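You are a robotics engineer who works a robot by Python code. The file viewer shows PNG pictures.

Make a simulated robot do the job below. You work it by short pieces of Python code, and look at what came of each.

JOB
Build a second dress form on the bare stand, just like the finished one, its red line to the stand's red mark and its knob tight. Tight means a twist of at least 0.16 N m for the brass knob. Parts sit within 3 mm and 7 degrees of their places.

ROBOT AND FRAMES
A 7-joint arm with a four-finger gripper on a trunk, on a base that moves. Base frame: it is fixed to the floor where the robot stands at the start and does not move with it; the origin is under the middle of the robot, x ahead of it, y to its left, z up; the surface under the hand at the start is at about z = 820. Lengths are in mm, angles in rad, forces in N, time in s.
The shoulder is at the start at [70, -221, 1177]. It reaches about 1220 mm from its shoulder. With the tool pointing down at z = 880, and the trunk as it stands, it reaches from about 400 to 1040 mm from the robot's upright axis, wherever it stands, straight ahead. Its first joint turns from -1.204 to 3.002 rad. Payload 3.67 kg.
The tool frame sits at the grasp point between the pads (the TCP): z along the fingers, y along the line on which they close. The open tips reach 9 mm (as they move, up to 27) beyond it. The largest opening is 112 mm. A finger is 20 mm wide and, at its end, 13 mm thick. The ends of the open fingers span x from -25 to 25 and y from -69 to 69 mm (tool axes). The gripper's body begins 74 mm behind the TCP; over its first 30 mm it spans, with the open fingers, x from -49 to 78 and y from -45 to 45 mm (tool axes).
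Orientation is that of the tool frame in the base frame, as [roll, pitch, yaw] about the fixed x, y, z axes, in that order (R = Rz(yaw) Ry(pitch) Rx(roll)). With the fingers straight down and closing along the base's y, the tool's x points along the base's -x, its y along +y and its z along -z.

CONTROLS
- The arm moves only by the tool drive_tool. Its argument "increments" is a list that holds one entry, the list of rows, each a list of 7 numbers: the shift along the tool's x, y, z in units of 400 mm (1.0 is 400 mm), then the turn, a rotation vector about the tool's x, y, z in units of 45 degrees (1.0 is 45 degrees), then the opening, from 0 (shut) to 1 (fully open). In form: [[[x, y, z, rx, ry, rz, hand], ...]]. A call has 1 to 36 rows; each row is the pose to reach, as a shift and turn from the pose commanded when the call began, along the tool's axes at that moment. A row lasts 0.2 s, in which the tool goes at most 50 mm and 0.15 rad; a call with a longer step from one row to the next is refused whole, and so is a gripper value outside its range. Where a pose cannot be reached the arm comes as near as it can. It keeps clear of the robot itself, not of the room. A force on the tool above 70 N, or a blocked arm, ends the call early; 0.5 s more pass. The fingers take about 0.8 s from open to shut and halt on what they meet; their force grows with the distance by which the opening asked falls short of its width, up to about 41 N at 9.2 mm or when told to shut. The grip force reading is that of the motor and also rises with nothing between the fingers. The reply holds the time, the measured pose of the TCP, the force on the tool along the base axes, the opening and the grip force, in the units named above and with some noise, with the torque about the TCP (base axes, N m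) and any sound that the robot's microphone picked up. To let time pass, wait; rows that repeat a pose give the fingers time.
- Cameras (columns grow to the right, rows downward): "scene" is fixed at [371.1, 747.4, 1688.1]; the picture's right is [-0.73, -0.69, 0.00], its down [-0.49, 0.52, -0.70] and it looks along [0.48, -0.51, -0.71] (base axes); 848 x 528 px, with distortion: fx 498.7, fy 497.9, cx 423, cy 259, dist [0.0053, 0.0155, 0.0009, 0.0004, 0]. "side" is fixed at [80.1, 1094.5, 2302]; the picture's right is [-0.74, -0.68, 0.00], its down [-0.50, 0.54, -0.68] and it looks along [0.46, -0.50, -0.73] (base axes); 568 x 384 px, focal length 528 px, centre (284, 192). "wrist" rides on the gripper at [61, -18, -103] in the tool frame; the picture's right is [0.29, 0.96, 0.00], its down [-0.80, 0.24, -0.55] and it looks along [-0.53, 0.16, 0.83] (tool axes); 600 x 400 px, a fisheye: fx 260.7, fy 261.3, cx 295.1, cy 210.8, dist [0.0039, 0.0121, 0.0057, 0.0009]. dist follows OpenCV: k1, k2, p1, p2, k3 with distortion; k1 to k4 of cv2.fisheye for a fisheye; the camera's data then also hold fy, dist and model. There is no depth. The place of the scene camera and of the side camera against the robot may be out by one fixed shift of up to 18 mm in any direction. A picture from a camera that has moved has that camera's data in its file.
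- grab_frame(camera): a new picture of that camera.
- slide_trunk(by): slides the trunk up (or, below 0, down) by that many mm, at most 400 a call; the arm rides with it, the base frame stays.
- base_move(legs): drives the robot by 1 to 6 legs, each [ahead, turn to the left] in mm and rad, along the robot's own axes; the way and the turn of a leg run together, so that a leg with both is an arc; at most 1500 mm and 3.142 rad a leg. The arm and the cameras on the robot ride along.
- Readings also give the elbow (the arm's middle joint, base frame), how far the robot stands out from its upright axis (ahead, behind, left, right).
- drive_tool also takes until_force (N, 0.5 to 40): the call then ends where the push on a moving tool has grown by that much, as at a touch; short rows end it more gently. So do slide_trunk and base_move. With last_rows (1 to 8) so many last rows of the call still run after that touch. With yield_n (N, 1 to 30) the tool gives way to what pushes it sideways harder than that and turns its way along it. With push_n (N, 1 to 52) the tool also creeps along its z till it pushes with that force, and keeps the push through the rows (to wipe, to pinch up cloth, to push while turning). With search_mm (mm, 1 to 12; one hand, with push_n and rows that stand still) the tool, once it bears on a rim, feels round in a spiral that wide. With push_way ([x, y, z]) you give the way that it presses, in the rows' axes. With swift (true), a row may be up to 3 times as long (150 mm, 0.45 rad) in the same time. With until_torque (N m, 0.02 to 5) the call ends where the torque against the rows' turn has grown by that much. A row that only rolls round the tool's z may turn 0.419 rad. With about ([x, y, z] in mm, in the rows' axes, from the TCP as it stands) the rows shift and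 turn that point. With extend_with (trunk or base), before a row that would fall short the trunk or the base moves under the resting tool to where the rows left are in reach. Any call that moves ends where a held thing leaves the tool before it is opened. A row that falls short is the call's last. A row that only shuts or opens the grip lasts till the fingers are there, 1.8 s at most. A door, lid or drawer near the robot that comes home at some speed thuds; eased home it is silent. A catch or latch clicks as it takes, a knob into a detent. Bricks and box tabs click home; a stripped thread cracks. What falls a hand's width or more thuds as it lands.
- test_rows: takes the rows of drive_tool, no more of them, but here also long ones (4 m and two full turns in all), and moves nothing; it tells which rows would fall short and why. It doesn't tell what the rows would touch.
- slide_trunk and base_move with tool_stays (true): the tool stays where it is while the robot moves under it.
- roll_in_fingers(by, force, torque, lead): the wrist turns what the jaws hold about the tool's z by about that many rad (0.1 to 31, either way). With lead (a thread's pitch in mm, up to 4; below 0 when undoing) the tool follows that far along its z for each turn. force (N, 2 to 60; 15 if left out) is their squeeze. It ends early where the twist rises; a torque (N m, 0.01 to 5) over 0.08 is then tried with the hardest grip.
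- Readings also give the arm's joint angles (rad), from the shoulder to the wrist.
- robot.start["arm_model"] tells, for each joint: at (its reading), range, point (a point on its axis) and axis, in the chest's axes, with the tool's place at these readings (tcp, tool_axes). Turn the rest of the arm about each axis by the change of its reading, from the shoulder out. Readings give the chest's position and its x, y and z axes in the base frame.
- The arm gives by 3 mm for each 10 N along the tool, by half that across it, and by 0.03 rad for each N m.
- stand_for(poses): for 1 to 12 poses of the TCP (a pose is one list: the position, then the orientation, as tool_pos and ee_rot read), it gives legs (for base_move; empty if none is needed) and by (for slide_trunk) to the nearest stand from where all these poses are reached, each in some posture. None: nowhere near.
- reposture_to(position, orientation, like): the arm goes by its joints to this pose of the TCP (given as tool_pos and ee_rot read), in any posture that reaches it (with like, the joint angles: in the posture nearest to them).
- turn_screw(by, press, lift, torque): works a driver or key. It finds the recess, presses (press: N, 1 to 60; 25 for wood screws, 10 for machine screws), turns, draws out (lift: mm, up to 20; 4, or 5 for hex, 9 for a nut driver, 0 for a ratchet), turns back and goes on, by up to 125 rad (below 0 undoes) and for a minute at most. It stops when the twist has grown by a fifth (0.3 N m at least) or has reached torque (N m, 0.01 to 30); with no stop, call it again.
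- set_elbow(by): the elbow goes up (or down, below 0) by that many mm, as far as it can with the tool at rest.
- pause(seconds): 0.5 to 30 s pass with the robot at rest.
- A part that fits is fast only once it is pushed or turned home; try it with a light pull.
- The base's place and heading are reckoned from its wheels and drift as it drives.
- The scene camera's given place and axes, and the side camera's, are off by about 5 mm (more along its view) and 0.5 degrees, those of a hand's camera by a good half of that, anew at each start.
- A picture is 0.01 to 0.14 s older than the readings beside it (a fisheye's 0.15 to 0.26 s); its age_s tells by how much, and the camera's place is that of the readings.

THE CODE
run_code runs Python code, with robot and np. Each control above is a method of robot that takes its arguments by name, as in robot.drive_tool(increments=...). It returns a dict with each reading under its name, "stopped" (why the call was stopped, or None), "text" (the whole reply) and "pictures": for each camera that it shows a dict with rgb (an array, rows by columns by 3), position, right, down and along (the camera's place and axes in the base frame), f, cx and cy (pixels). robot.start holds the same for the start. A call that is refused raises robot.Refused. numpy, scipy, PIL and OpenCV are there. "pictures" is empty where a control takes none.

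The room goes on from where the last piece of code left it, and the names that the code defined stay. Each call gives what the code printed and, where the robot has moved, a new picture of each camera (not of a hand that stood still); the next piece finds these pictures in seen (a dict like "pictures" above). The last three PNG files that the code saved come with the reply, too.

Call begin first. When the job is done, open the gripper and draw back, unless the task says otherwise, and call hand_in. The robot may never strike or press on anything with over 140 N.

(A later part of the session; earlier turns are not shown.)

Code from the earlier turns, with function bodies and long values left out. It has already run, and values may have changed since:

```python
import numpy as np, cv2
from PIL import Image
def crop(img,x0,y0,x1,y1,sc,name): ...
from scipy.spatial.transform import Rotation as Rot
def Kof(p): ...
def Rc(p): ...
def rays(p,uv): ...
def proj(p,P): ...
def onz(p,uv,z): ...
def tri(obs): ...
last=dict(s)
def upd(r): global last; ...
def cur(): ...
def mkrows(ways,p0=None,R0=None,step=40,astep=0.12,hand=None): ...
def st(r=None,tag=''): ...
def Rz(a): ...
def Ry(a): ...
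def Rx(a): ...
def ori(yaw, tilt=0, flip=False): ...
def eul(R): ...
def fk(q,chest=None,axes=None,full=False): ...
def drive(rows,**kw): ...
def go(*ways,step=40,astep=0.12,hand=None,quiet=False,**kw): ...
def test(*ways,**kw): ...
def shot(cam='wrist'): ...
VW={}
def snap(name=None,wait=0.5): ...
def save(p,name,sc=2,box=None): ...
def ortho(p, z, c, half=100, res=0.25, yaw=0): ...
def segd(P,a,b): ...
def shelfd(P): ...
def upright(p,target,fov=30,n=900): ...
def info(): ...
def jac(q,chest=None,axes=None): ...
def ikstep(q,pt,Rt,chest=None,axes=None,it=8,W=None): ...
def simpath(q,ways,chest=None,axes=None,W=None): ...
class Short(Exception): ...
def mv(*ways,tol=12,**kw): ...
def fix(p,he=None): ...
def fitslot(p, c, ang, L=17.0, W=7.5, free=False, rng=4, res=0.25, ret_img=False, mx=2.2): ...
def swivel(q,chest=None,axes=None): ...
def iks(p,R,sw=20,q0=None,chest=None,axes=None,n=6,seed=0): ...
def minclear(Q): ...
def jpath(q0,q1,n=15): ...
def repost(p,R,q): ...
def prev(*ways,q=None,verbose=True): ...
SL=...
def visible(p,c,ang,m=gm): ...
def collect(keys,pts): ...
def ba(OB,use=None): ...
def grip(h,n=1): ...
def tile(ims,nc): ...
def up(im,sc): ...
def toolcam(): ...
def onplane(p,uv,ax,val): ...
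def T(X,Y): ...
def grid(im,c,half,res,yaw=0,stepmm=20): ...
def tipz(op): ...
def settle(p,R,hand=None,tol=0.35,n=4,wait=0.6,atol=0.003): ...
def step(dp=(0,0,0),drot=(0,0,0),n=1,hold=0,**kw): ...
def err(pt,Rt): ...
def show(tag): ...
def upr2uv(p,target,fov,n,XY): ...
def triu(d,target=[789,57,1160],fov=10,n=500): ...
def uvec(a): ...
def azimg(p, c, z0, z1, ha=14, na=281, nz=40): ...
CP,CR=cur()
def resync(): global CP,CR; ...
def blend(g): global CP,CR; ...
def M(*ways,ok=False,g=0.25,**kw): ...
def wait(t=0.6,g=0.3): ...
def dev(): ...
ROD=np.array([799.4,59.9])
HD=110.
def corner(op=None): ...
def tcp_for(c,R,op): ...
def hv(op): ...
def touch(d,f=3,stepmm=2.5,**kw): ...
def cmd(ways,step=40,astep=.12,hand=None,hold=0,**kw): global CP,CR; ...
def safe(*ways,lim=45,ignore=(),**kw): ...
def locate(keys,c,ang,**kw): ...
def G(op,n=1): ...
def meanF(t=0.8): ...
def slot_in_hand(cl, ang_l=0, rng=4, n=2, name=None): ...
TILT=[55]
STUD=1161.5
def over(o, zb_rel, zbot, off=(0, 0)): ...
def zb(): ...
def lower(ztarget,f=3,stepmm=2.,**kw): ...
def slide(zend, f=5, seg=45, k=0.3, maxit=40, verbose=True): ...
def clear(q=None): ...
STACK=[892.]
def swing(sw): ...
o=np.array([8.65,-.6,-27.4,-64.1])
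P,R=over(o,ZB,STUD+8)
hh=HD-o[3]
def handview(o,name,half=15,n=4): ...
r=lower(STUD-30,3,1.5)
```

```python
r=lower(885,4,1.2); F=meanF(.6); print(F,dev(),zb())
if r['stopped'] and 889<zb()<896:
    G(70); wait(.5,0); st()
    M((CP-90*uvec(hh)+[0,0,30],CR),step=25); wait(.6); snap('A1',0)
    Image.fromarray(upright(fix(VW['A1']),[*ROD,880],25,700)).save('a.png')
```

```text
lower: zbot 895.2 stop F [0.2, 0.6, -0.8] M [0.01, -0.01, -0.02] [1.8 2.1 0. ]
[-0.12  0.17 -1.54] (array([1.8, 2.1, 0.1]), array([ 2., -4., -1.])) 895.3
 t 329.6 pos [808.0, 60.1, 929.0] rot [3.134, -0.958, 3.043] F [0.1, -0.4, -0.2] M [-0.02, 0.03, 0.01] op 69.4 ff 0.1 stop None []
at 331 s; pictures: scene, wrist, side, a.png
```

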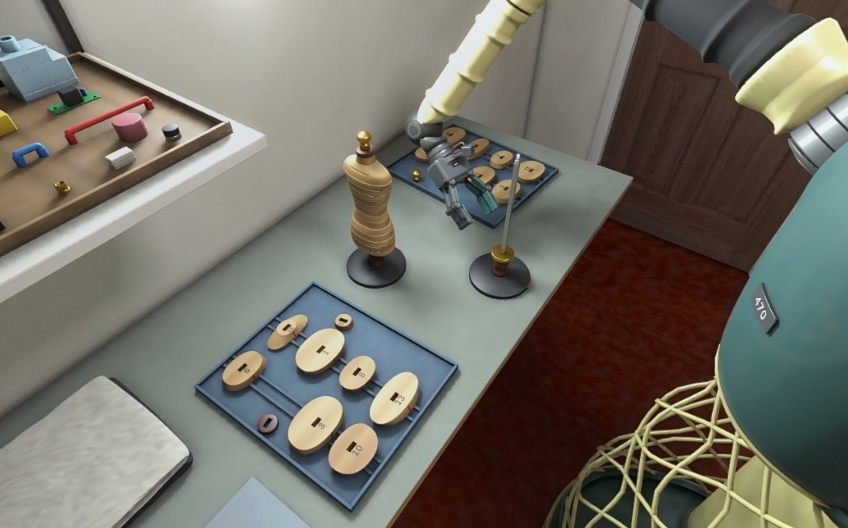

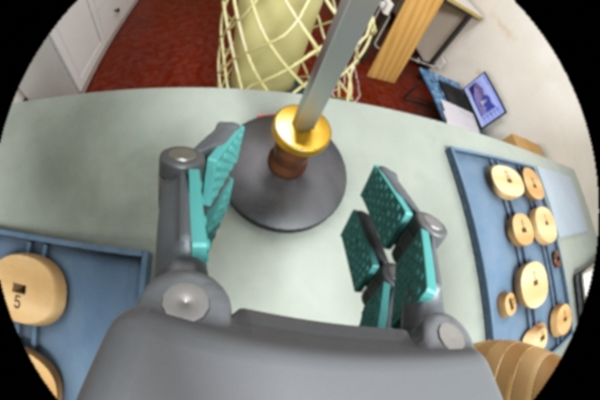

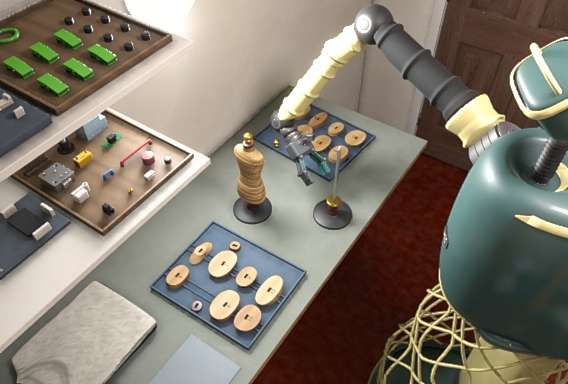

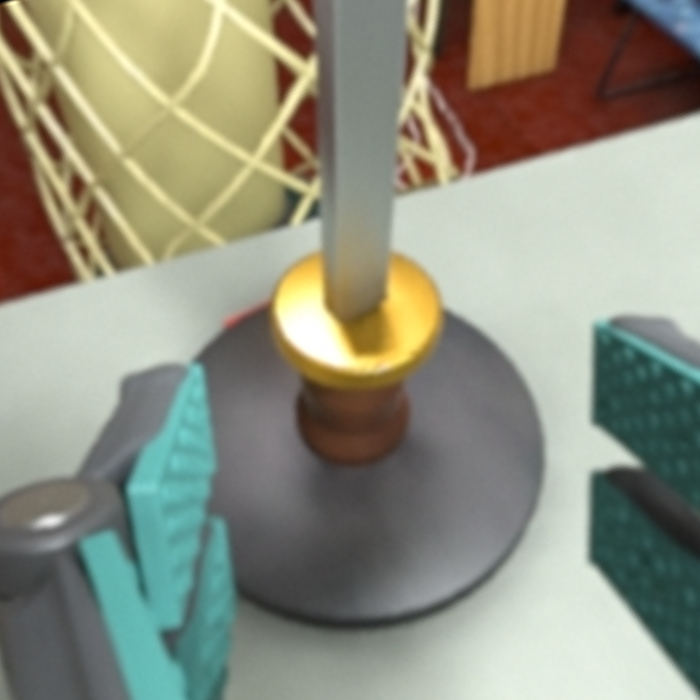

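```python
STACK[0]=900.
SL['6']=np.array([995.,626]); SL['15']=np.array([1013.,506]); SL['16']=np.array([943.,410]); SL['cap']=np.array([866.,651])
print(last['chest position'],last['trunk travel left (down, up)'])
for n in ['1','3','6','8','10','13','15']:
    for h in (99.3,-80.7):
        R=ori(h,55,True); P=tcp_for(np.r_[SL[n],836]-4*uvec(h),R,75)
        for sw in (-15,20):
            qs=iks(P,R,sw,q0=[1.9,.1,0,1.5,1.7 if h>0 else -1,-1.1,0])
            print(n,h,sw,(qs[0].round(2),int(swivel(qs[0])),clear(qs[0])) if qs else None)
```

```text
[176.9, 87.3, 1334.1] [-783.0, 57.0]
1 99.3 -15 (array([ 1.83, -0.13, -0.21,  1.54,  1.88, -1.06,  0.43]), -14, {'rod': 173, 'fin': -13, 'shelf': 149, 'table': 56})
1 99.3 20 (array([ 1.82,  0.28,  0.25,  1.54,  1.5 , -0.62,  0.36]), 19, {'rod': 111, 'fin': -13, 'shelf': 216, 'table': 56})
1 -80.7 -15 (array([ 1.55, -0.35, -0.02,  0.71, -0.61, -1.62, -0.56]), 0, {'rod': 247, 'fin': 166, 'shelf': 148, 'table': 56})
1 -80.7 20 (array([ 1.53, -0.23,  0.32,  0.71, -0.94, -1.71, -0.47]), 20, {'rod': 212, 'fin': 167, 'shelf': 136, 'table': 56})
3 99.3 -15 (array([ 1.87, -0.35, -0.14,  1.63,  2.12, -1.01,  0.39]), -14, {'rod': 261, 'fin': 141, 'shelf': 154, 'table': 56})
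3 99.3 20 (array([ 1.83,  0.07,  0.3 ,  1.63,  1.9 , -0.59,  0.12]), 19, {'rod': 180, 'fin': 123, 'shelf': 152, 'table': 56})
3 -80.7 -15 None
3 -80.7 20 (array([ 1.39, -0.35,  0.61,  0.49, -1.17, -1.93, -0.39]), 41, {'rod': 247, 'fin': 302, 'shelf': 219, 'table': 56})
6 99.3 -15 (array([ 1.68, -0.17, -0.23,  1.08,  1.75, -0.95,  0.8 ]), -14, {'rod': 212, 'fin': 64, 'shelf': 97, 'table': 56})
6 99.3 20 (array([ 1.67,  0.13,  0.31,  1.08,  1.19, -0.63,  0.85]), 19, {'rod': 139, 'fin': 23, 'shelf': 138, 'table': 56})
6 -80.7 -15 None
6 -80.7 20 None
8 99.3 -15 (array([ 1.88, -0.2 , -0.18,  1.76,  2.03, -1.1 ,  0.25]), -14, {'rod': 164, 'fin': 63, 'shelf': 171, 'table': 56})
8 99.3 20 (array([ 1.87,  0.25,  0.24,  1.76,  1.79, -0.64,  0.04]), 19, {'rod': 96, 'fin': 63, 'shelf': 225, 'table': 56})
8 -80.7 -15 (array([ 1.69, -0.35,  0.18,  1.04, -0.69, -1.53, -0.34]), 8, {'rod': 274, 'fin': 187, 'shelf': 163, 'table': 56})
8 -80.7 20 (array([ 1.66, -0.26,  0.35,  1.04, -0.87, -1.6 , -0.27]), 20, {'rod': 245, 'fin': 187, 'shelf': 149, 'table': 56})
10 99.3 -15 (array([ 1.92, -0.35, -0.02,  1.79,  2.23, -0.99,  0.2 ]), -8, {'rod': 262, 'fin': 201, 'shelf': 192, 'table': 56})
10 99.3 20 (array([ 1.86,  0.02,  0.31,  1.79,  2.15, -0.66, -0.12]), 20, {'rod': 192, 'fin': 178, 'shelf': 175, 'table': 56})
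10 -80.7 -15 (array([ 1.53, -0.35,  0.58,  0.83, -1.  , -1.83, -0.17]), 37, {'rod': 259, 'fin': 331, 'shelf': 219, 'table': 56})
10 -80.7 20 (array([ 1.52, -0.35,  0.59,  0.83, -1.  , -1.83, -0.17]), 37, {'rod': 259, 'fin': 331, 'shelf': 219, 'table': 56})
13 99.3 -15 (array([ 1.91, -0.29, -0.13,  1.95,  2.18, -1.16,  0.11]), -14, {'rod': 147, 'fin': 151, 'shelf': 205, 'table': 56})
13 99.3 20 (array([ 1.88,  0.2 ,  0.24,  1.95,  2.06, -0.71, -0.23]), 19, {'rod': 95, 'fin': 137, 'shelf': 237, 'table': 56})
13 -80.7 -15 (array([ 1.75, -0.35,  0.32,  1.25, -0.74, -1.49, -0.15]), 15, {'rod': 288, 'fin': 238, 'shelf': 196, 'table': 56})
13 -80.7 20 (array([ 1.74, -0.31,  0.38,  1.25, -0.8 , -1.52, -0.12]), 20, {'rod': 277, 'fin': 238, 'shelf': 188, 'table': 56})
15 99.3 -15 (array([ 1.75, -0.05, -0.24,  1.26,  1.72, -1.04,  0.64]), -14, {'rod': 176, 'fin': -43, 'shelf': 146, 'table': 56})
15 99.3 20 (array([ 1.74,  0.29,  0.27,  1.26,  1.2 , -0.67,  0.69]), 19, {'rod': 121, 'fin': -71, 'shelf': 218, 'table': 56})
15 -80.7 -15 None
15 -80.7 20 None
at 331 s; pictures: none, as the robot has not moved
```

```python
TOP={0:(34,38),1:(36.7,42),2:(37,42.7),3:(36,41),4:(35.3,37.5),5:(33.3,34.3),6:(30,29.4),7:(28.7,27),8:(31.2,27.3),9:(37,29.4),10:(42.7,30.8),11:(43.8,32.5),12:(38.2,33.6),13:(32,32),14:(23.8,26),15:(20,20)}
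EXT={n:(max(TOP[n][0],TOP[n-1][0]),max(TOP[n][1],TOP[n-1][1])) for n in range(1,16)}
def redir(n): return 189.3 if SL[str(n)][1]>0 else 3.5
def ztop(n): return 850.3 if SL[str(n)][1]>0 else 849.3
def rawdev():
    p,R=cur(); return p-CP,Rot.from_matrix(R@CR.T).as_rotvec()
def rebias(ds):
    global CP,CR
    CP=CP+np.mean([d[0] for d in ds],0); CR=Rot.from_rotvec(np.mean([d[1] for d in ds],0)).as_matrix()@CR
def approach(P,R,dzs=(21,14,7),hand=None,look=None):
    ds=[]
    for dz in dzs:
        M((P+[0,0,dz],R),g=0,hand=hand,step=20); wait(.6,0); ds.append(rawdev())
        if look: look()
    rebias(ds)
    print('  bias',np.mean([d[0] for d in ds],0).round(1),'spread',np.std([d[0] for d in ds],0).round(1))
def hover(n,h,cf=4,cb=4,d=4):
    # look at slice n from just above; returns the slot's centre and heading
    f,b=EXT[n]; op=f+b+cf+cb; R=ori(h,55,True)
    s0=np.r_[SL[str(n)],ztop(n)]
    c=s0+uvec(redir(n))*((f+cf)-(b+cb))/2-d*uvec(h); c[2]=ztop(n)+10
    fs=[]
    def look():
        p=fix(snap('last',0)); fs.append(fitslot(p,s0,h,18.4,8.4,rng=4))
    approach(tcp_for(c,R,op),R,(24,12,0),hand=hv(op),look=look)
    for q in fs: print('   slot',q['c'].round(1),'ang %.1f rms %.1f con %.0f'%(q['ang'],q['rms'],q['con']))
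    sc_=np.mean([q['c'] for q in fs],0); a=np.mean([q['ang'] for q in fs])
    im=grid(ortho(fix(VW['last']),sc_[2],sc_,(65,75),.2,a),0,(65,75),.2,stepmm=10)
    sg=1 if np.cos(np.radians(redir(n)-(a+90)))>0 else -1
    for y in (sg*f,-sg*b): cv2.line(im,(int((75-y)/.2),250),(int((75-y)/.2),400),(0,255,0),1)
    Image.fromarray(im).save('a.png')
    return sc_,a
R1=ori(279.3,55,True)
ws=[([880,55,1050],ori(174,55,True)),([860,60,1235],ori(174,55,True)),([760,200,1235],ori(250,55,True)),([760,330,1020],R1),([880,470,960],R1),([915,497,900],R1)]
for i in range(2,7): prev(*ws[:i])
```

```text
prev: end [ 2.599  0.683 -0.039  1.776 -0.111 -1.603  0.592] sw 31 margin [0.37 1.08 2.49 0.74 2.69 0.4  2.41] min|q6| 1.38 {'rod': 99, 'fin': 87, 'shelf': 340, 'table': 169}
 prev: end [ 2.42   0.306  0.449  1.932 -0.644 -1.723  0.117] sw 29 margin [0.37 0.71 2.12 0.58 2.22 0.28 2.41] min|q6| 1.38 {'rod': 99, 'fin': 87, 'shelf': 81, 'table': 169}
 prev: end [ 2.032  0.007  0.528  1.74  -0.972 -1.541  0.002] sw 28 margin [0.37 0.41 2.04 0.58 1.89 0.28 2.41] min|q6| 1.38 {'rod': 99, 'fin': 87, 'shelf': 75, 'table': 169}
 prev: end [ 1.757 -0.123  0.494  1.087 -1.008 -1.717 -0.302] sw 27 margin [0.37 0.28 2.04 0.58 1.85 0.28 2.41] min|q6| 1.38 {'rod': 99, 'fin': 87, 'shelf': 75, 'table': 155}
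 prev: end [ 1.579 -0.176  0.455  0.783 -1.048 -1.755 -0.424] sw 27 margin [0.37 0.23 2.04 0.58 1.81 0.25 2.41] min|q6| 1.38 {'rod': 99, 'fin': 87, 'shelf': 75, 'table': 88}
at 331 s; pictures: none, as the robot has not moved
```

```python
ws=[([880,55,1050],ori(174,55,True)),([850,55,1235],ori(174,55,True)),([735,150,1235],ori(245,55,True)),([735,290,1130],ori(275,55,True)),([760,340,1000],R1),([880,470,950],R1)]
safe(*ws)
s1,a1=hover(1,279.3); info()
```

```text
prev: end [ 1.74  -0.125  0.491  1.074 -1.013 -1.713 -0.302] sw 27 margin [0.35 0.28 2.   0.47 1.85 0.29 2.41] min|q6| 1.38 {'rod': 95, 'fin': 87, 'shelf': 84, 'table': 144}
   {'rod': 233, 'fin': 154, 'shelf': 83, 'table': 138} elbow [733.4, 305.1, 1387.6] q [1.731, -0.133, 0.482, 1.054, -1.007, -1.716, -0.309] chest [175.8, 89.0, 1337.9]
  bias [-0.8  1.1 -0.5] spread [0.9 0.7 1. ]
   slot [917.3 492.3 850.3] ang 278.3 rms 13.9 con 209
   slot [916.  492.5 850.3] ang 278.6 rms 14.8 con 205
   slot [918.2 492.4 850.3] ang 278.8 rms 11.7 con 199
   {'rod': 206, 'fin': 166, 'shelf': 117, 'table': 79} elbow [714.7, 324.3, 1301.7] q [1.55, -0.183, 0.44, 0.75, -1.049, -1.745, -0.435] chest [176.6, 88.3, 1340.8]
at 343 s; pictures: scene, wrist, side, a.png
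```

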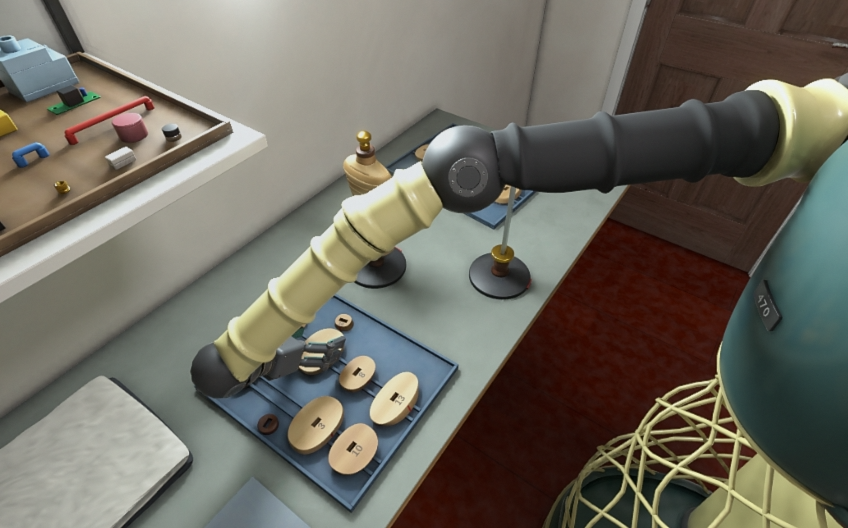

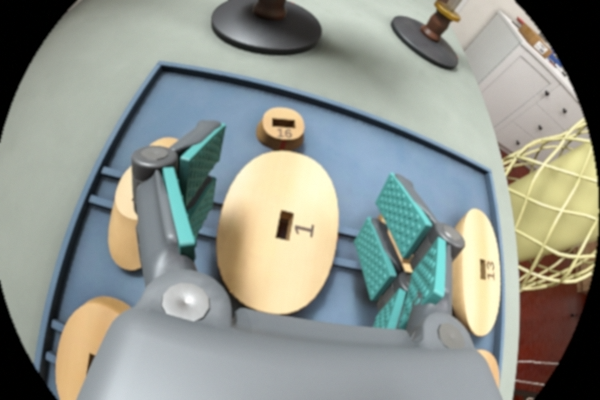

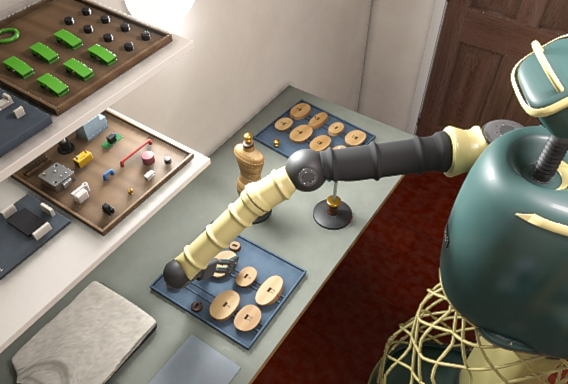

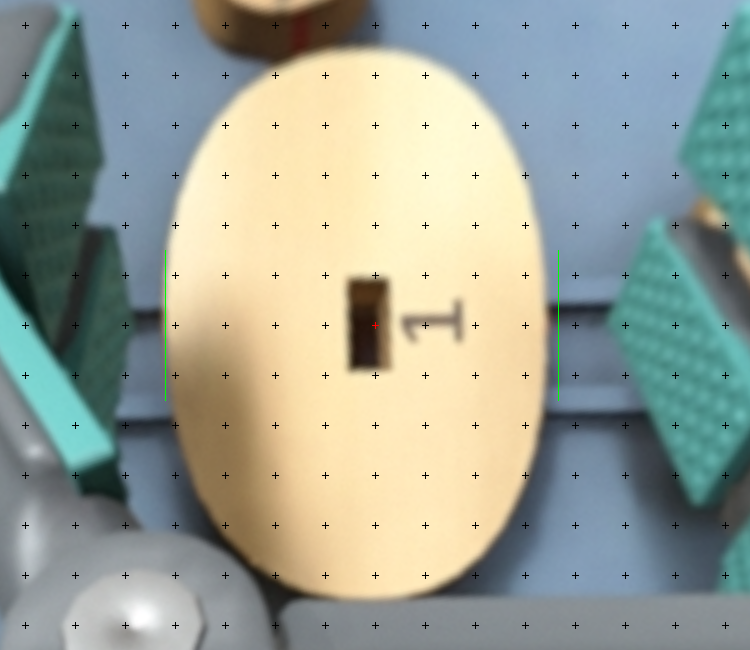

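```python
def pickpose(n,s_,a,zc,cf=4,cb=4,d=4):
    f,b=EXT[n]; R=ori(a,55,True)
    rd=a+90 if np.cos(np.radians(redir(n)-(a+90)))>0 else a-90
    c=np.array(s_)+uvec(rd)*((f+cf)-(b+cb))/2-d*uvec(a); c[2]=zc
    return tcp_for(c,R,f+b-1),R
s1=np.array([917.7,491.8,848.5]); a1=278.7
P,R=pickpose(1,s1,a1,858)
M((P,R),g=0); wait(.5,0)
M((P-[0,0,17],R),until_force=4,step=4,g=0); print(corner(),dev())
r=touch((0,0,-14),4,1); print(r['stopped'],corner(),r['wrist_force'],meanF(.5),dev())
cl=Rz(a1).T@(s1-cur()[0]); print('expected',cl); print(slot_in_hand(cl,name='a.png'))
```

```text
[919.467 498.231 842.814] (array([0.2, 0.2, 0.4]), array([-2.,  4., -3.]))
stopped in row 14: the force on the tool changed by as much as was asked; the commanded pose now lies on the row's line, as far along as the tool got [919.18  497.517 831.515] [-0.5, 0.3, 1.1] [-0.32 -0.83  1.48] (array([-0. , -0.4,  0. ]), array([-2.,  6., -3.]))
expected [  6.084  -2.55  -13.9  ]
[  5.953  -3.471 -13.9    -0.039  14.76  181.789]
at 349 s; pictures: scene, wrist, side, a.png
```

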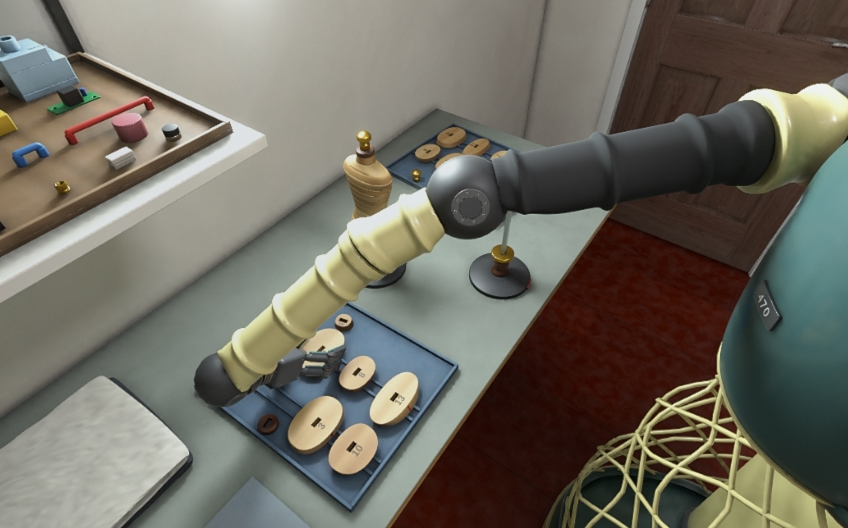

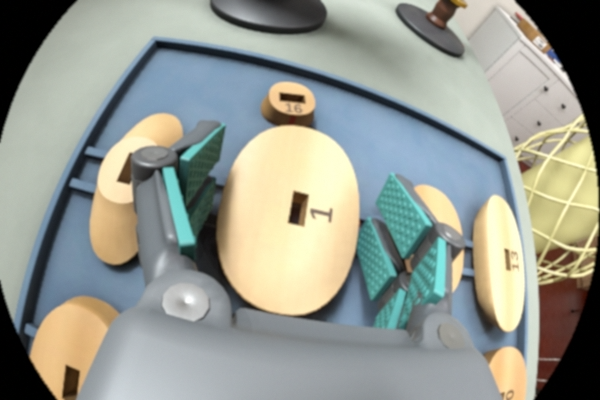

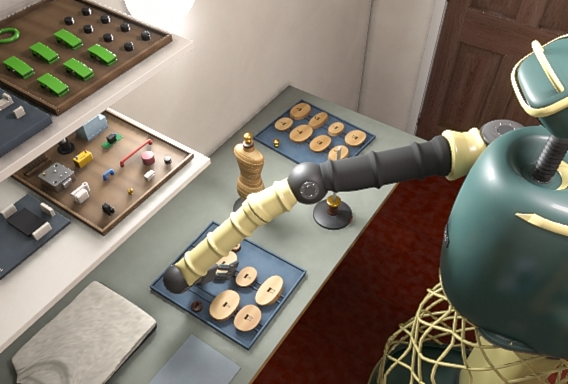

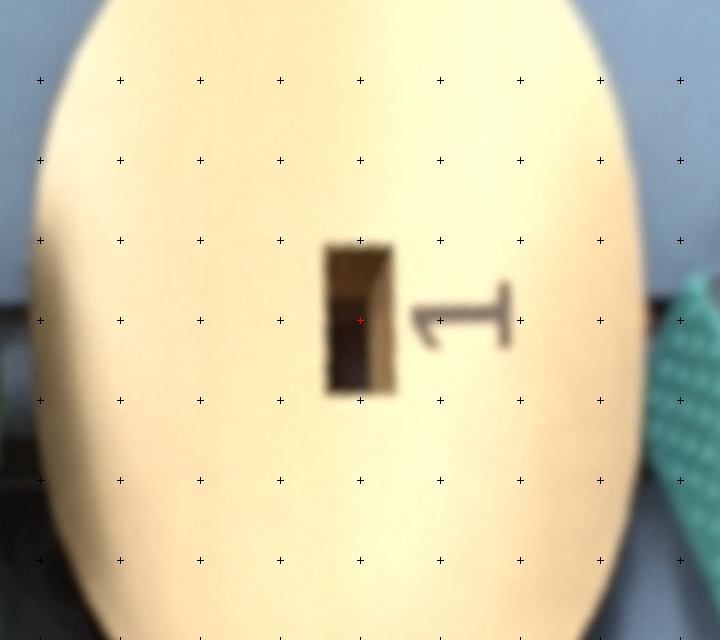

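```python
def grasp(n,s_,a,sq=13):
    f,b=EXT[n]
    wait(.5,0); cl=Rz(a).T@(np.array(s_)-CP); o0=slot_in_hand(cl); print('  before',o0)
    G(f+b-sq,2); F=meanF(.5); o1=slot_in_hand(o0[:3],o0[3]); print('  gripped',o1,'op',last['opening'],'ff',last['finger_force'],'F',F)
    M((CP+[0,0,6],CR),step=3,g=0); M((CP+[0,0,24],CR),step=8,g=0); F=meanF(.6)
    o2=slot_in_hand(o1[:3],o1[3],name='b.png'); print('  lifted',o2,'op',last['opening'],'ff',last['finger_force'],'F',F)
    return o2
M((CP+[0,0,3.8],CR),g=0)
o=grasp(1,s1,a1)
```

```text
before [  5.917  -2.826 -17.7     0.252  14.741 184.805]
  gripped [  7.224  -3.317 -17.7    -0.209  14.77  180.354] op 76.5 ff 38.2 F [-0.28  0.61  0.81]
  lifted [  7.228  -3.307 -17.7    -0.228  13.639 174.27 ] op 76.5 ff 37.7 F [ 0.29 -0.02 -0.6 ]
at 354 s; pictures: scene, wrist, side, b.png
```

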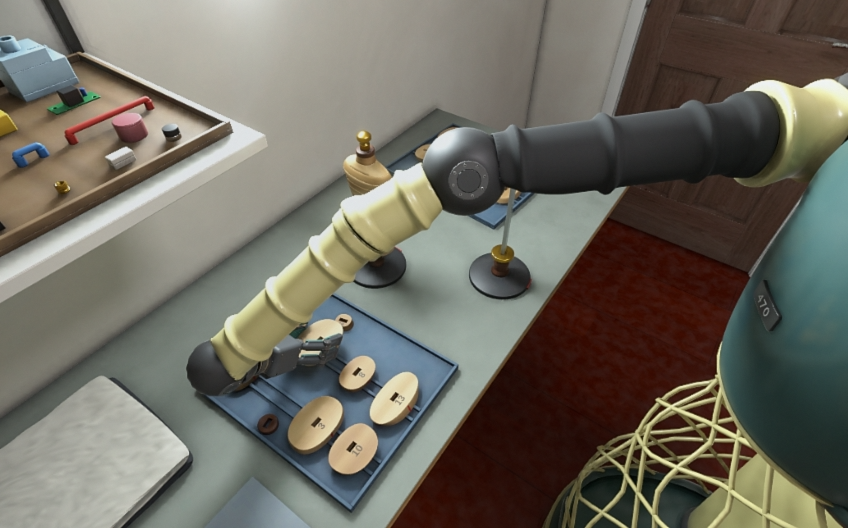

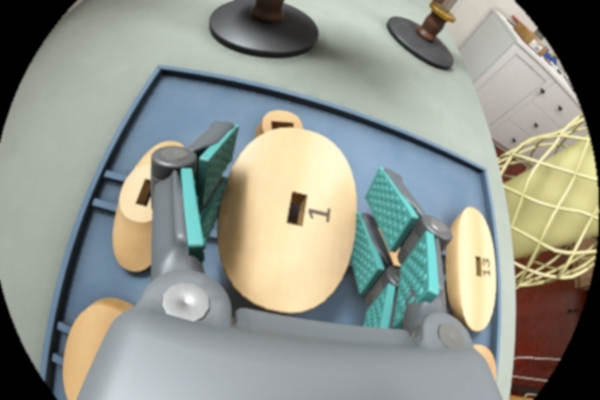

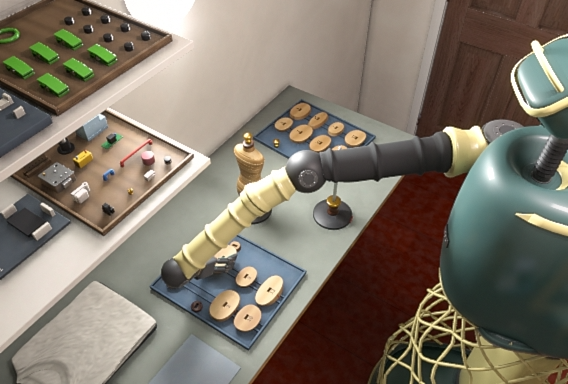

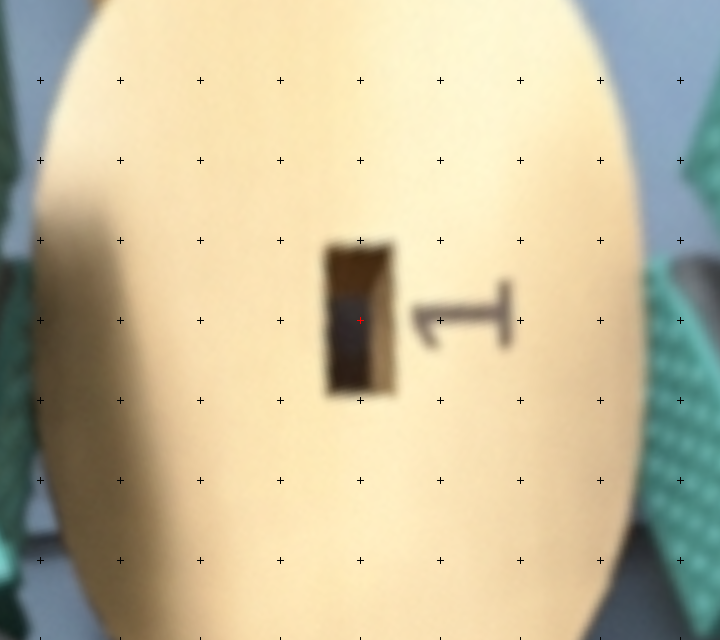

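```python
def over(o,zb_rel,zbot,off=(0,0),side=0):
    h=HD+side-o[3]; P=np.r_[ROD+np.array(off),0]-Rz(h)@np.array([o[0],o[1],0]); P[2]=zbot-zb_rel
    return P,ori(h,TILT[0],True)
ZB=o[2]-15; P,R=over(o,ZB,STUD+8,side=180); hh=290
safe(([880,470,950],CR),([760,340,1000],CR),([745,270,1140],R),(P-85*uvec(hh)+[0,0,20],R))
ims=[]
for k,(b,dz) in enumerate([(85,10),(80,0),(78,-12)]):
    M((P-b*uvec(hh)+[0,0,dz],R),g=0); wait(.7,0); print(dev())
    p=fix(snap('H2%d'%k,0)); ims.append(grid(ortho(p,STUD-10,ROD,18,.07,20),0,18,.07,stepmm=5))
Image.fromarray(np.hstack(ims)).save('a.png'); info()
```

```text
prev: end [ 2.521  0.259  0.426  2.221 -1.135 -1.531 -0.174] sw 25 margin [0.45 0.23 2.03 0.29 1.73 0.27 2.61] min|q6| 1.51 {'rod': 165, 'fin': 131, 'shelf': 83, 'table': 102}
   {'rod': 152, 'fin': 164, 'shelf': 201, 'table': 412} elbow [694.0, 28.1, 1734.2] q [2.522, 0.267, 0.422, 2.222, -1.143, -1.538, -0.176] chest [176.4, 88.7, 1342.4]
(array([ 2.3, -2. ,  1.2]), array([3., 5., 2.]))
(array([ 1.7, -0.3,  1.2]), array([3., 5., 2.]))
(array([-0.5,  0.3,  0.8]), array([3., 5., 2.]))
   {'rod': 132, 'fin': 155, 'shelf': 205, 'table': 380} elbow [709.7, 37.9, 1716.3] q [2.47, 0.264, 0.412, 2.229, -1.171, -1.499, -0.134] chest [176.5, 87.4, 1340.8]
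at 363 s; pictures: scene, wrist, side, a.png
```

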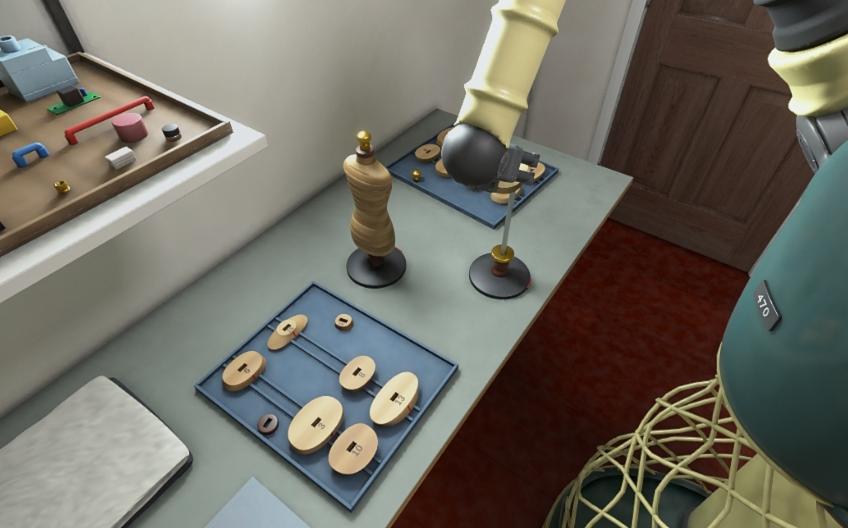

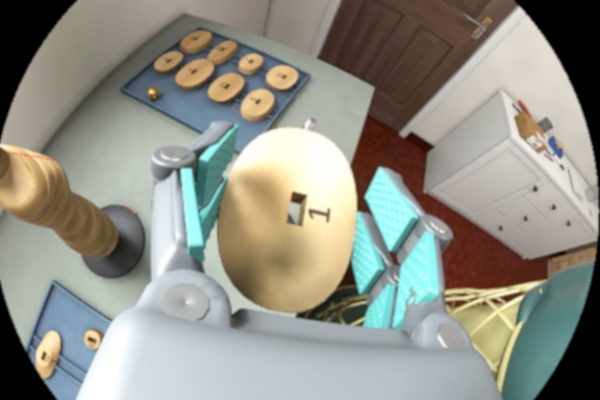

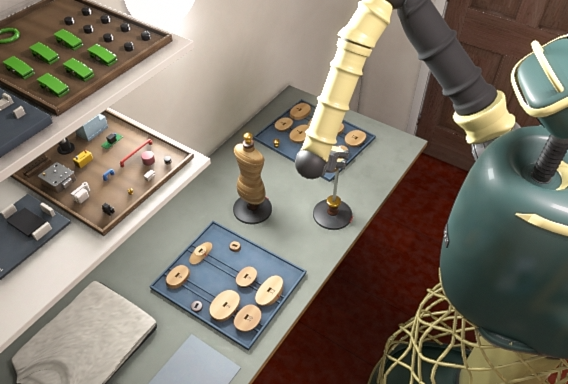

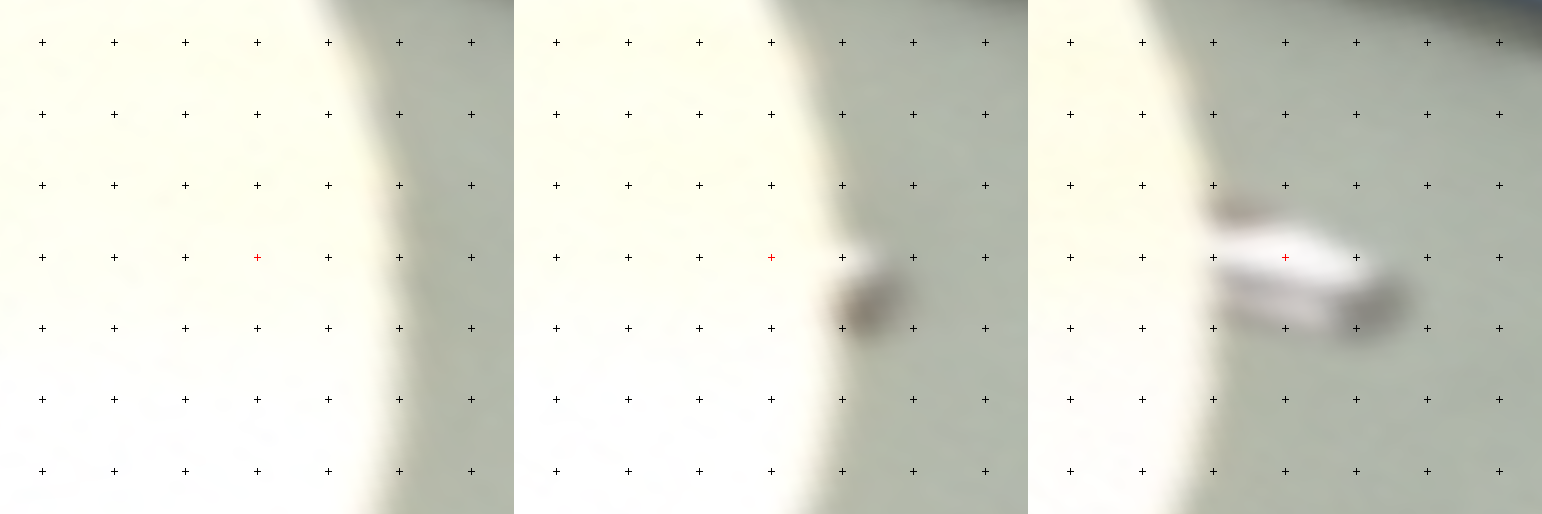

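```python
ims=[];ds=[]
for k,(b,l,dz) in enumerate([(100,0,-15),(95,0,-50),(90,15,-25)]):
    M((P-b*uvec(hh)+l*uvec(hh+90)+[0,0,dz],R),g=0); wait(.7,0); print(dev()); ds.append(rawdev())
    p=fix(snap('H2%d'%k,0)); im=upright(p,[*ROD,STUD-5],7,500)
    ims.append(im)
def mark(im,p,target,fov,n,Ps):
    z=np.array(target,float)-p['position']; z/=np.linalg.norm(z)
    x=np.cross(z,[0,0,1.]); x/=np.linalg.norm(x); y=np.cross(z,x); out=[]
    for Q in Ps:
        d=np.array(Q)-p['position']; out.append((((d@x)/(d@z)/np.tan(np.radians(fov))+1)/2*(n-1),((d@y)/(d@z)/np.tan(np.radians(fov))+1)/2*(n-1)))
        cv2.drawMarker(im,(int(out[-1][0]),int(out[-1][1])),(255,0,0),cv2.MARKER_CROSS,7,1)
    return im
def rodpts(rod=None,zs=None):
    rod=ROD if rod is None else rod; zs=STUD if zs is None else zs
    return [np.r_[rod,zs]]+[np.r_[rod,zs-10]+Rz(HD)@[a,b,0] for a in(-6,6) for b in(-2.6,2.6)]+[np.r_[rod,zs-16]+Rz(HD)@[a,b,0] for a in(-8.7,8.7) for b in(-3.7,3.7)]
ims=[mark(upright(fix(VW[k]),[*ROD,STUD-5],7,500),fix(VW[k]),[*ROD,STUD-5],7,500,rodpts()) for k in ['H20','H21','H22','P1','P2','D0']]
Image.fromarray(tile(ims,3)).save('a.png')
```

```text
(array([0.9, 2.7, 1.6]), array([ 0.,  5., -0.]))
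(array([ 0.6, -0.2,  0.8]), array([-0.,  4.,  1.]))
(array([-0.9, -0.5,  2. ]), array([-0.,  4.,  1.]))
at 369 s; pictures: scene, wrist, side, a.png
```

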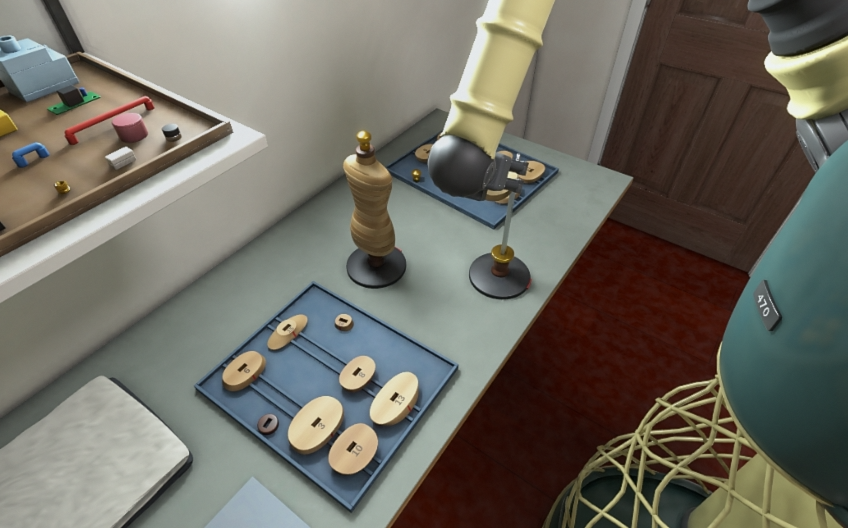

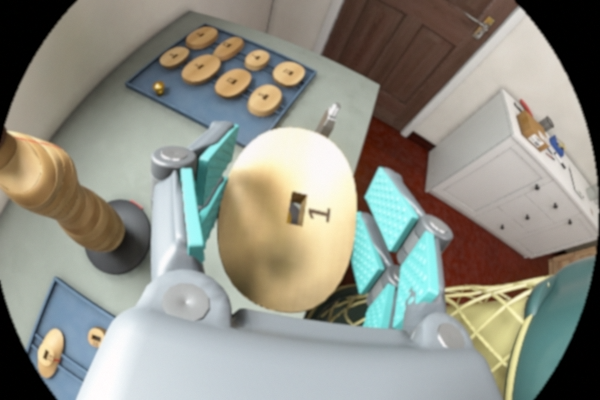

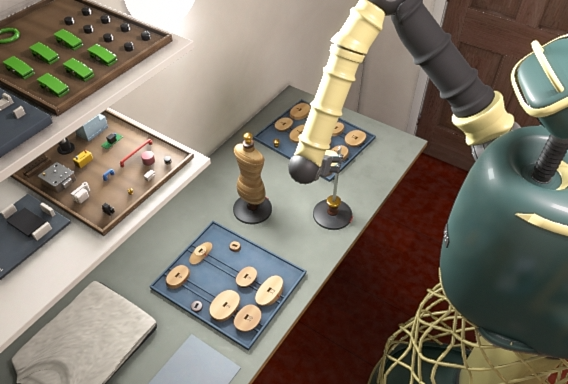

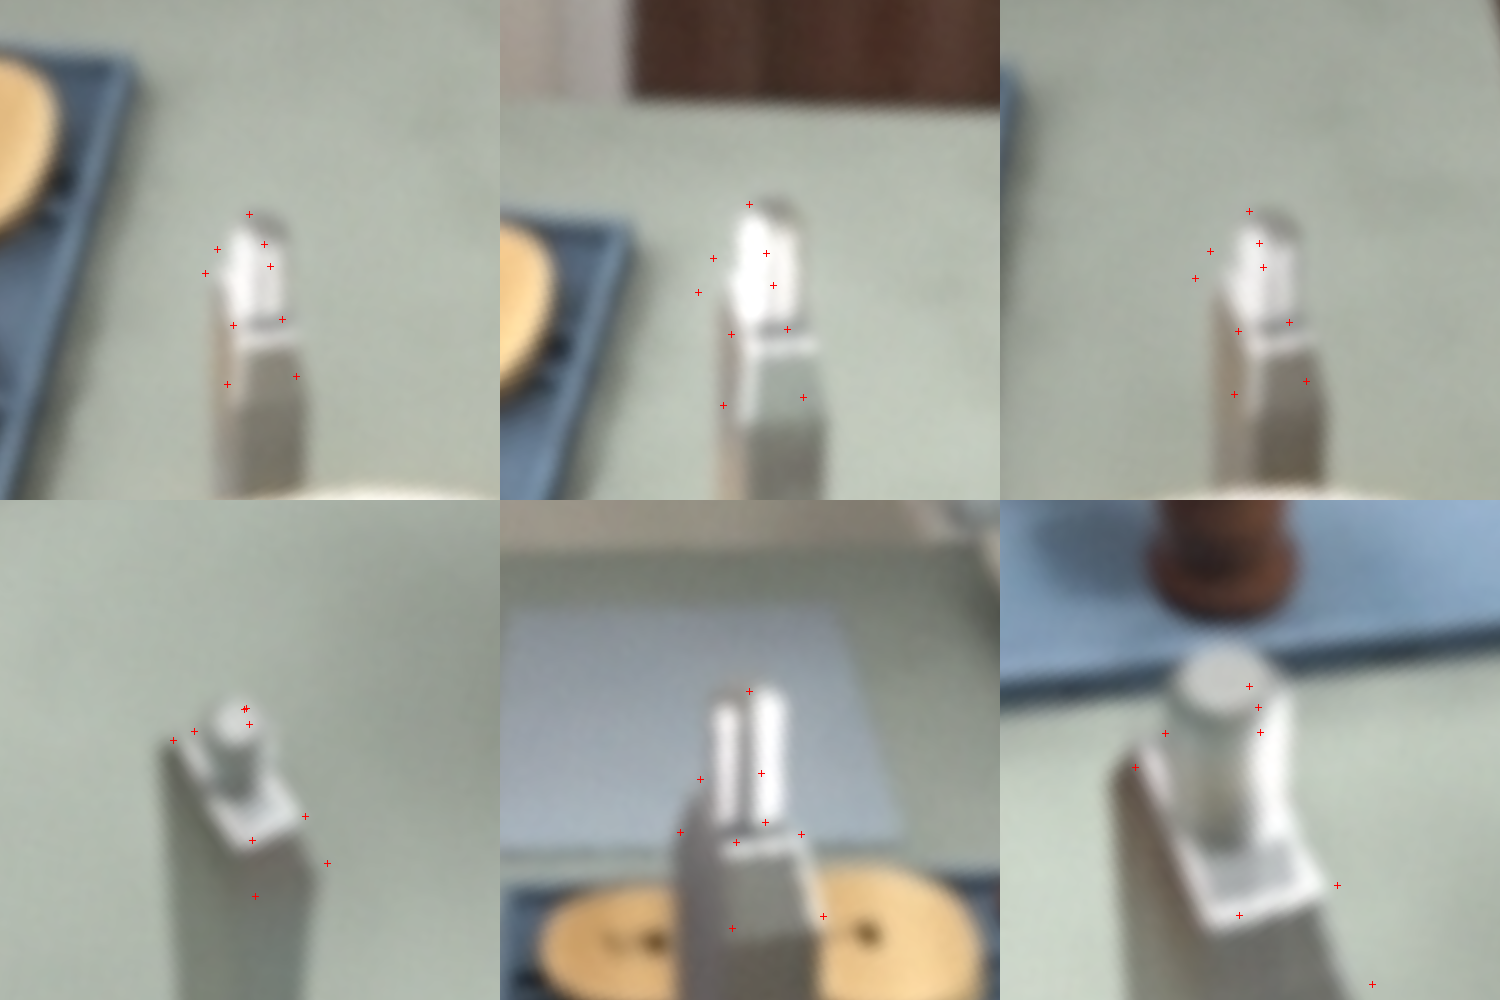

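```python
ROD=np.array([798.7,59.8]); STUD=1160.5
def thread(o,side=0,off=(0,0),tries=5,f=3):
    P,R=over(o,ZB,STUD+5,off,side)
    approach(P,R,(21,14,7,0))
    M((P,R),g=0)
    hist=[]
    for k in range(tries):
        r=lower(STUD-32,f,2)
        if not r['stopped']: return True
        F=meanF(.5); z=zb(); d=rawdev()[0]; ac=uvec(HD+90); al=uvec(HD)
        print('   stop at %.1f below the stud top; mean F'%(STUD-z),F,'dev across %.1f along %.1f'%(d@ac,d@al))
        if STUD-z>13:   # on the taper or the bar: follow the side force
            dd=np.r_[F[:2]*.3,0]; n=np.linalg.norm(dd)
            if n>.9: dd*=.9/n
            if n>.15: M((CP+dd,CR),g=0)
            continue
        return False
    return False
M((P-90*uvec(hh)+[0,0,25],R)); M((P+[0,0,25],R),step=25)
ok=thread(o,180,(-.9,-.2)); print(ok)
if ok: ok=slide(STACK[0]+10); print(ok,clear())
else: handview(o,'a.png')
```

```text
bias [ 0.7  0.3 -0.7] spread [0.4 1.4 0.7]
  lower: zbot 1126.7 free F [0.1, -1.1, -0.4] M [-0.02, -0.01, -0.02] [-0.9  1.7 -1.8]
True
  z 1082.9 free F [-1.5, 0.3, -0.7] mean [-1.35 -0.05 -0.7 ] M [0.0, 0.04, -0.02] dev [ 0.9  0.5 -0.6] tot [0. 0.]
  z 1038.3 free F [-0.8, 1.0, -0.7] mean [-0.18  0.26 -0.54] M [0.0, -0.01, -0.02] dev [ 0.7  1.1 -0.2] tot [-0.405 -0.015]
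  z 993.2 free F [-0.1, 0.8, -0.7] mean [-0.19  0.23 -0.54] M [0.0, 0.01, -0.04] dev [-1.2  1.2 -0.3] tot [-0.405 -0.015]
  z 947.9 free F [1.4, 2.2, -1.0] mean [ 2.38  1.64 -0.23] M [0.01, -0.04, 0.0] dev [-0.3  1.5 -0.6] tot [-0.405 -0.015]
  z 910.1 free F [0.9, -1.1, -0.3] mean [ 0.01 -1.47 -0.63] M [-0.01, -0.05, 0.0] dev [-0.1  1.9  0.1] tot [0.309 0.477]
True {'rod': 34, 'fin': 147, 'shelf': 268, 'table': 131}
at 397 s; pictures: scene, wrist, side
```

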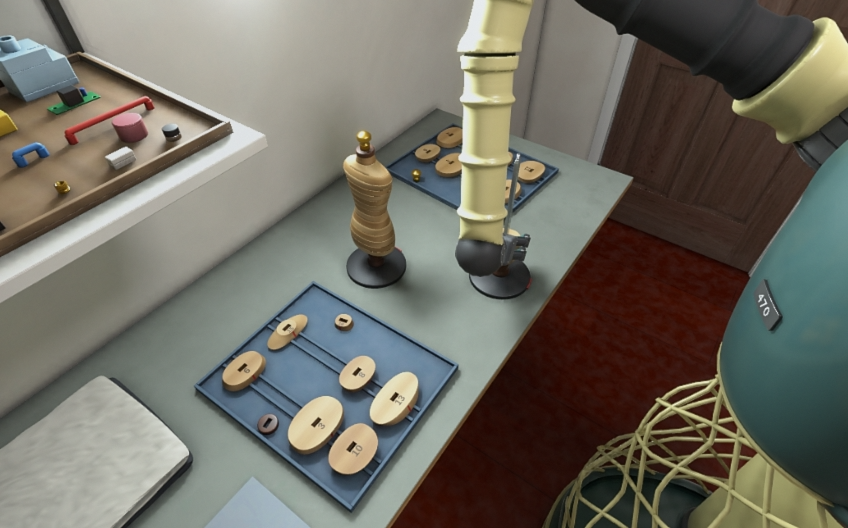

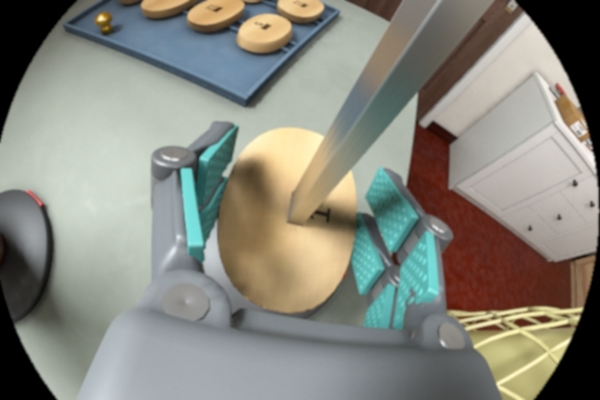

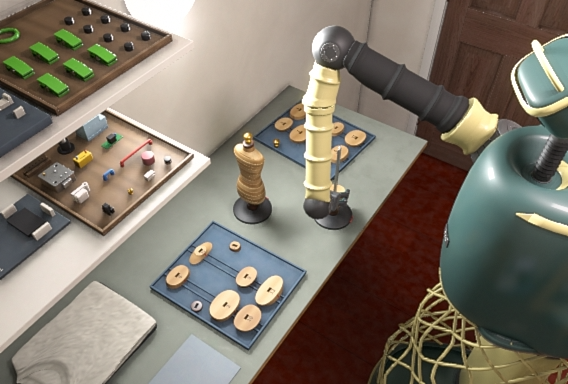

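```python
SEAT={}
def seat(n,zexp,f=4.5):
    for k in range(5):
        r=lower(zexp-6,f,1.2); F=meanF(.5)
        if not r['stopped']: print('   no contact'); return False
        if zb()<zexp+3: break
        d=np.r_[F[:2]*.3,0]; nn=np.linalg.norm(d)
        if nn>.9: d*=.9/nn
        if nn>.15: M((CP+d,CR),g=0)
    else: return False
    SEAT[n]=zb(); print('   seated',n,'at %.1f (expected %.1f)'%(zb(),zexp),'mean F',F)
    return True
def letgo(h,extra=16,back=100):
    op=min(112,last['opening']+extra)
    G(op); wait(.4,0); print('   opened',last['opening'],last['wrist_force'])
    M((CP+[0,0,22]-12*uvec(h),CR),step=12,until_force=6,g=0)
    M((CP+[0,0,25]-(back-12)*uvec(h),CR),step=30)
    wait(.5); p=fix(snap('after',0))
    Image.fromarray(upright(p,[*ROD,STACK[0]-15],28,700)).save('c.png')
if seat(1,901):
    STACK[0]=SEAT[1]+15; letgo(290)
```

```text
lower: zbot 900.4 stop F [0.1, 0.2, 1.1] M [-0.07, 0.04, 0.0] [-0.8  0.9  0. ]
   seated 1 at 900.4 (expected 901.0) mean F [-0.78 -0.2   1.06]
Traceback (most recent call last):
  File "code60", line 22, in <module>
    STACK[0]=SEAT[1]+15; letgo(290)
                         ~~~~~^^^^^
  File "code60", line 16, in letgo
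    G(op); wait(.4,0); print('   opened',last['opening'],last['wrist_force'])
           ~~~~^^^^^^
  File "code31", line 45, in wait
    r=upd(robot.pause(seconds=t))
          ~~~~~~~~~~~^^^^^^^^^^^
Refused: 0.4 is not a number from 0.5 to 30
at 401 s; pictures: scene, wrist, side
```

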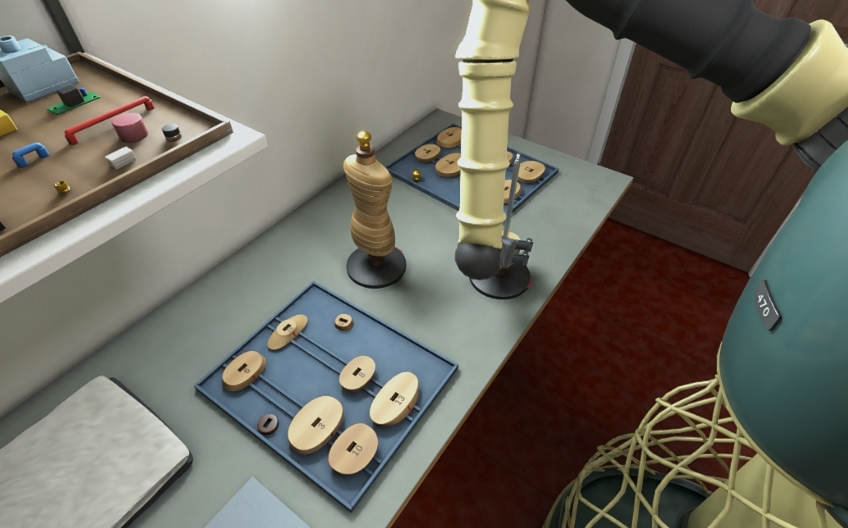

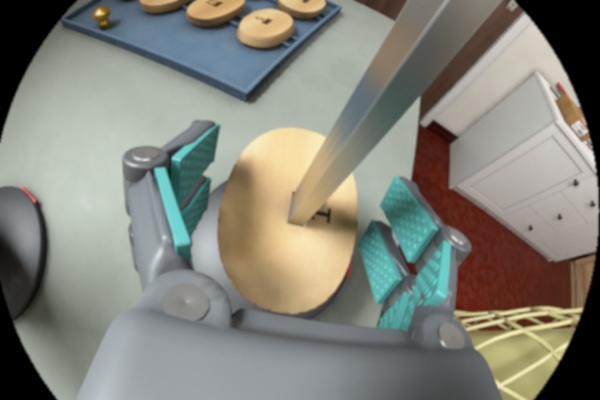

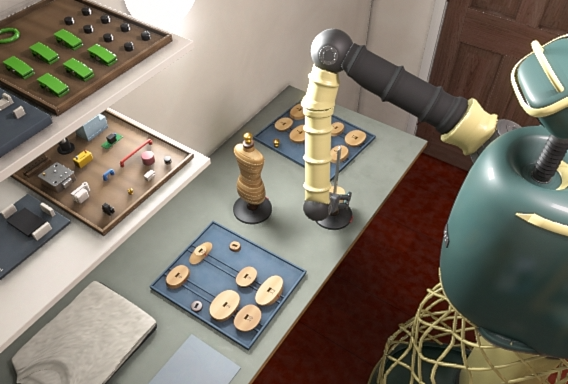

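```python
def backoff(h,back=100):
    M((CP+[0,0,22]-12*uvec(h),CR),step=12,until_force=6,g=0)
    M((CP+[0,0,25]-(back-12)*uvec(h),CR),step=30)
    wait(.5); p=fix(snap('after',0))
    Image.fromarray(upright(p,[*ROD,STACK[0]-15],28,700)).save('c.png')
def letgo(h,extra=16,back=100):
    G(min(112,last['opening']+extra)); wait(.5,0); print('   opened',last['opening'],last['wrist_force'])
    backoff(h,back)
backoff(290)
RR=ori(273.5,55,True)
ws=[([CP[0],CP[1],1235],CR),([880,-40,1235],RR),([1060,-150,1150],RR),([1160,-170,960],RR)]
safe(*ws)
s2,a2=hover(2,273.5,4,1.8); info()
```

```text
prev: end [ 1.948  0.725  0.142  1.332 -1.527 -1.328 -0.597] sw 23 margin [0.32 0.59 2.06 0.3  1.32 0.36 2.4 ] min|q6| 1.33 {'rod': 82, 'fin': 125, 'shelf': 196, 'table': 169}
   {'rod': 192, 'fin': 135, 'shelf': 461, 'table': 148} elbow [863.9, -119.0, 1454.8] q [1.95, 0.719, 0.134, 1.335, -1.52, -1.323, -0.59] chest [176.8, 88.2, 1340.7]
  bias [-0.3  1.3  1.8] spread [0.2 0.9 0.7]
   slot [1165.3 -175.4  849.3] ang 272.0 rms 6.9 con 78
   slot [1165.4 -176.4  849.3] ang 271.3 rms 7.7 con 75
   slot [1164.2 -176.4  849.3] ang 271.4 rms 8.4 con 65
   {'rod': 167, 'fin': 140, 'shelf': 472, 'table': 79} elbow [876.5, -102.1, 1397.1] q [1.801, 0.703, 0.182, 1.234, -1.51, -1.272, -0.581] chest [177.0, 88.8, 1339.4]
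at 415 s; pictures: scene, wrist, side, c.png, a.png
```

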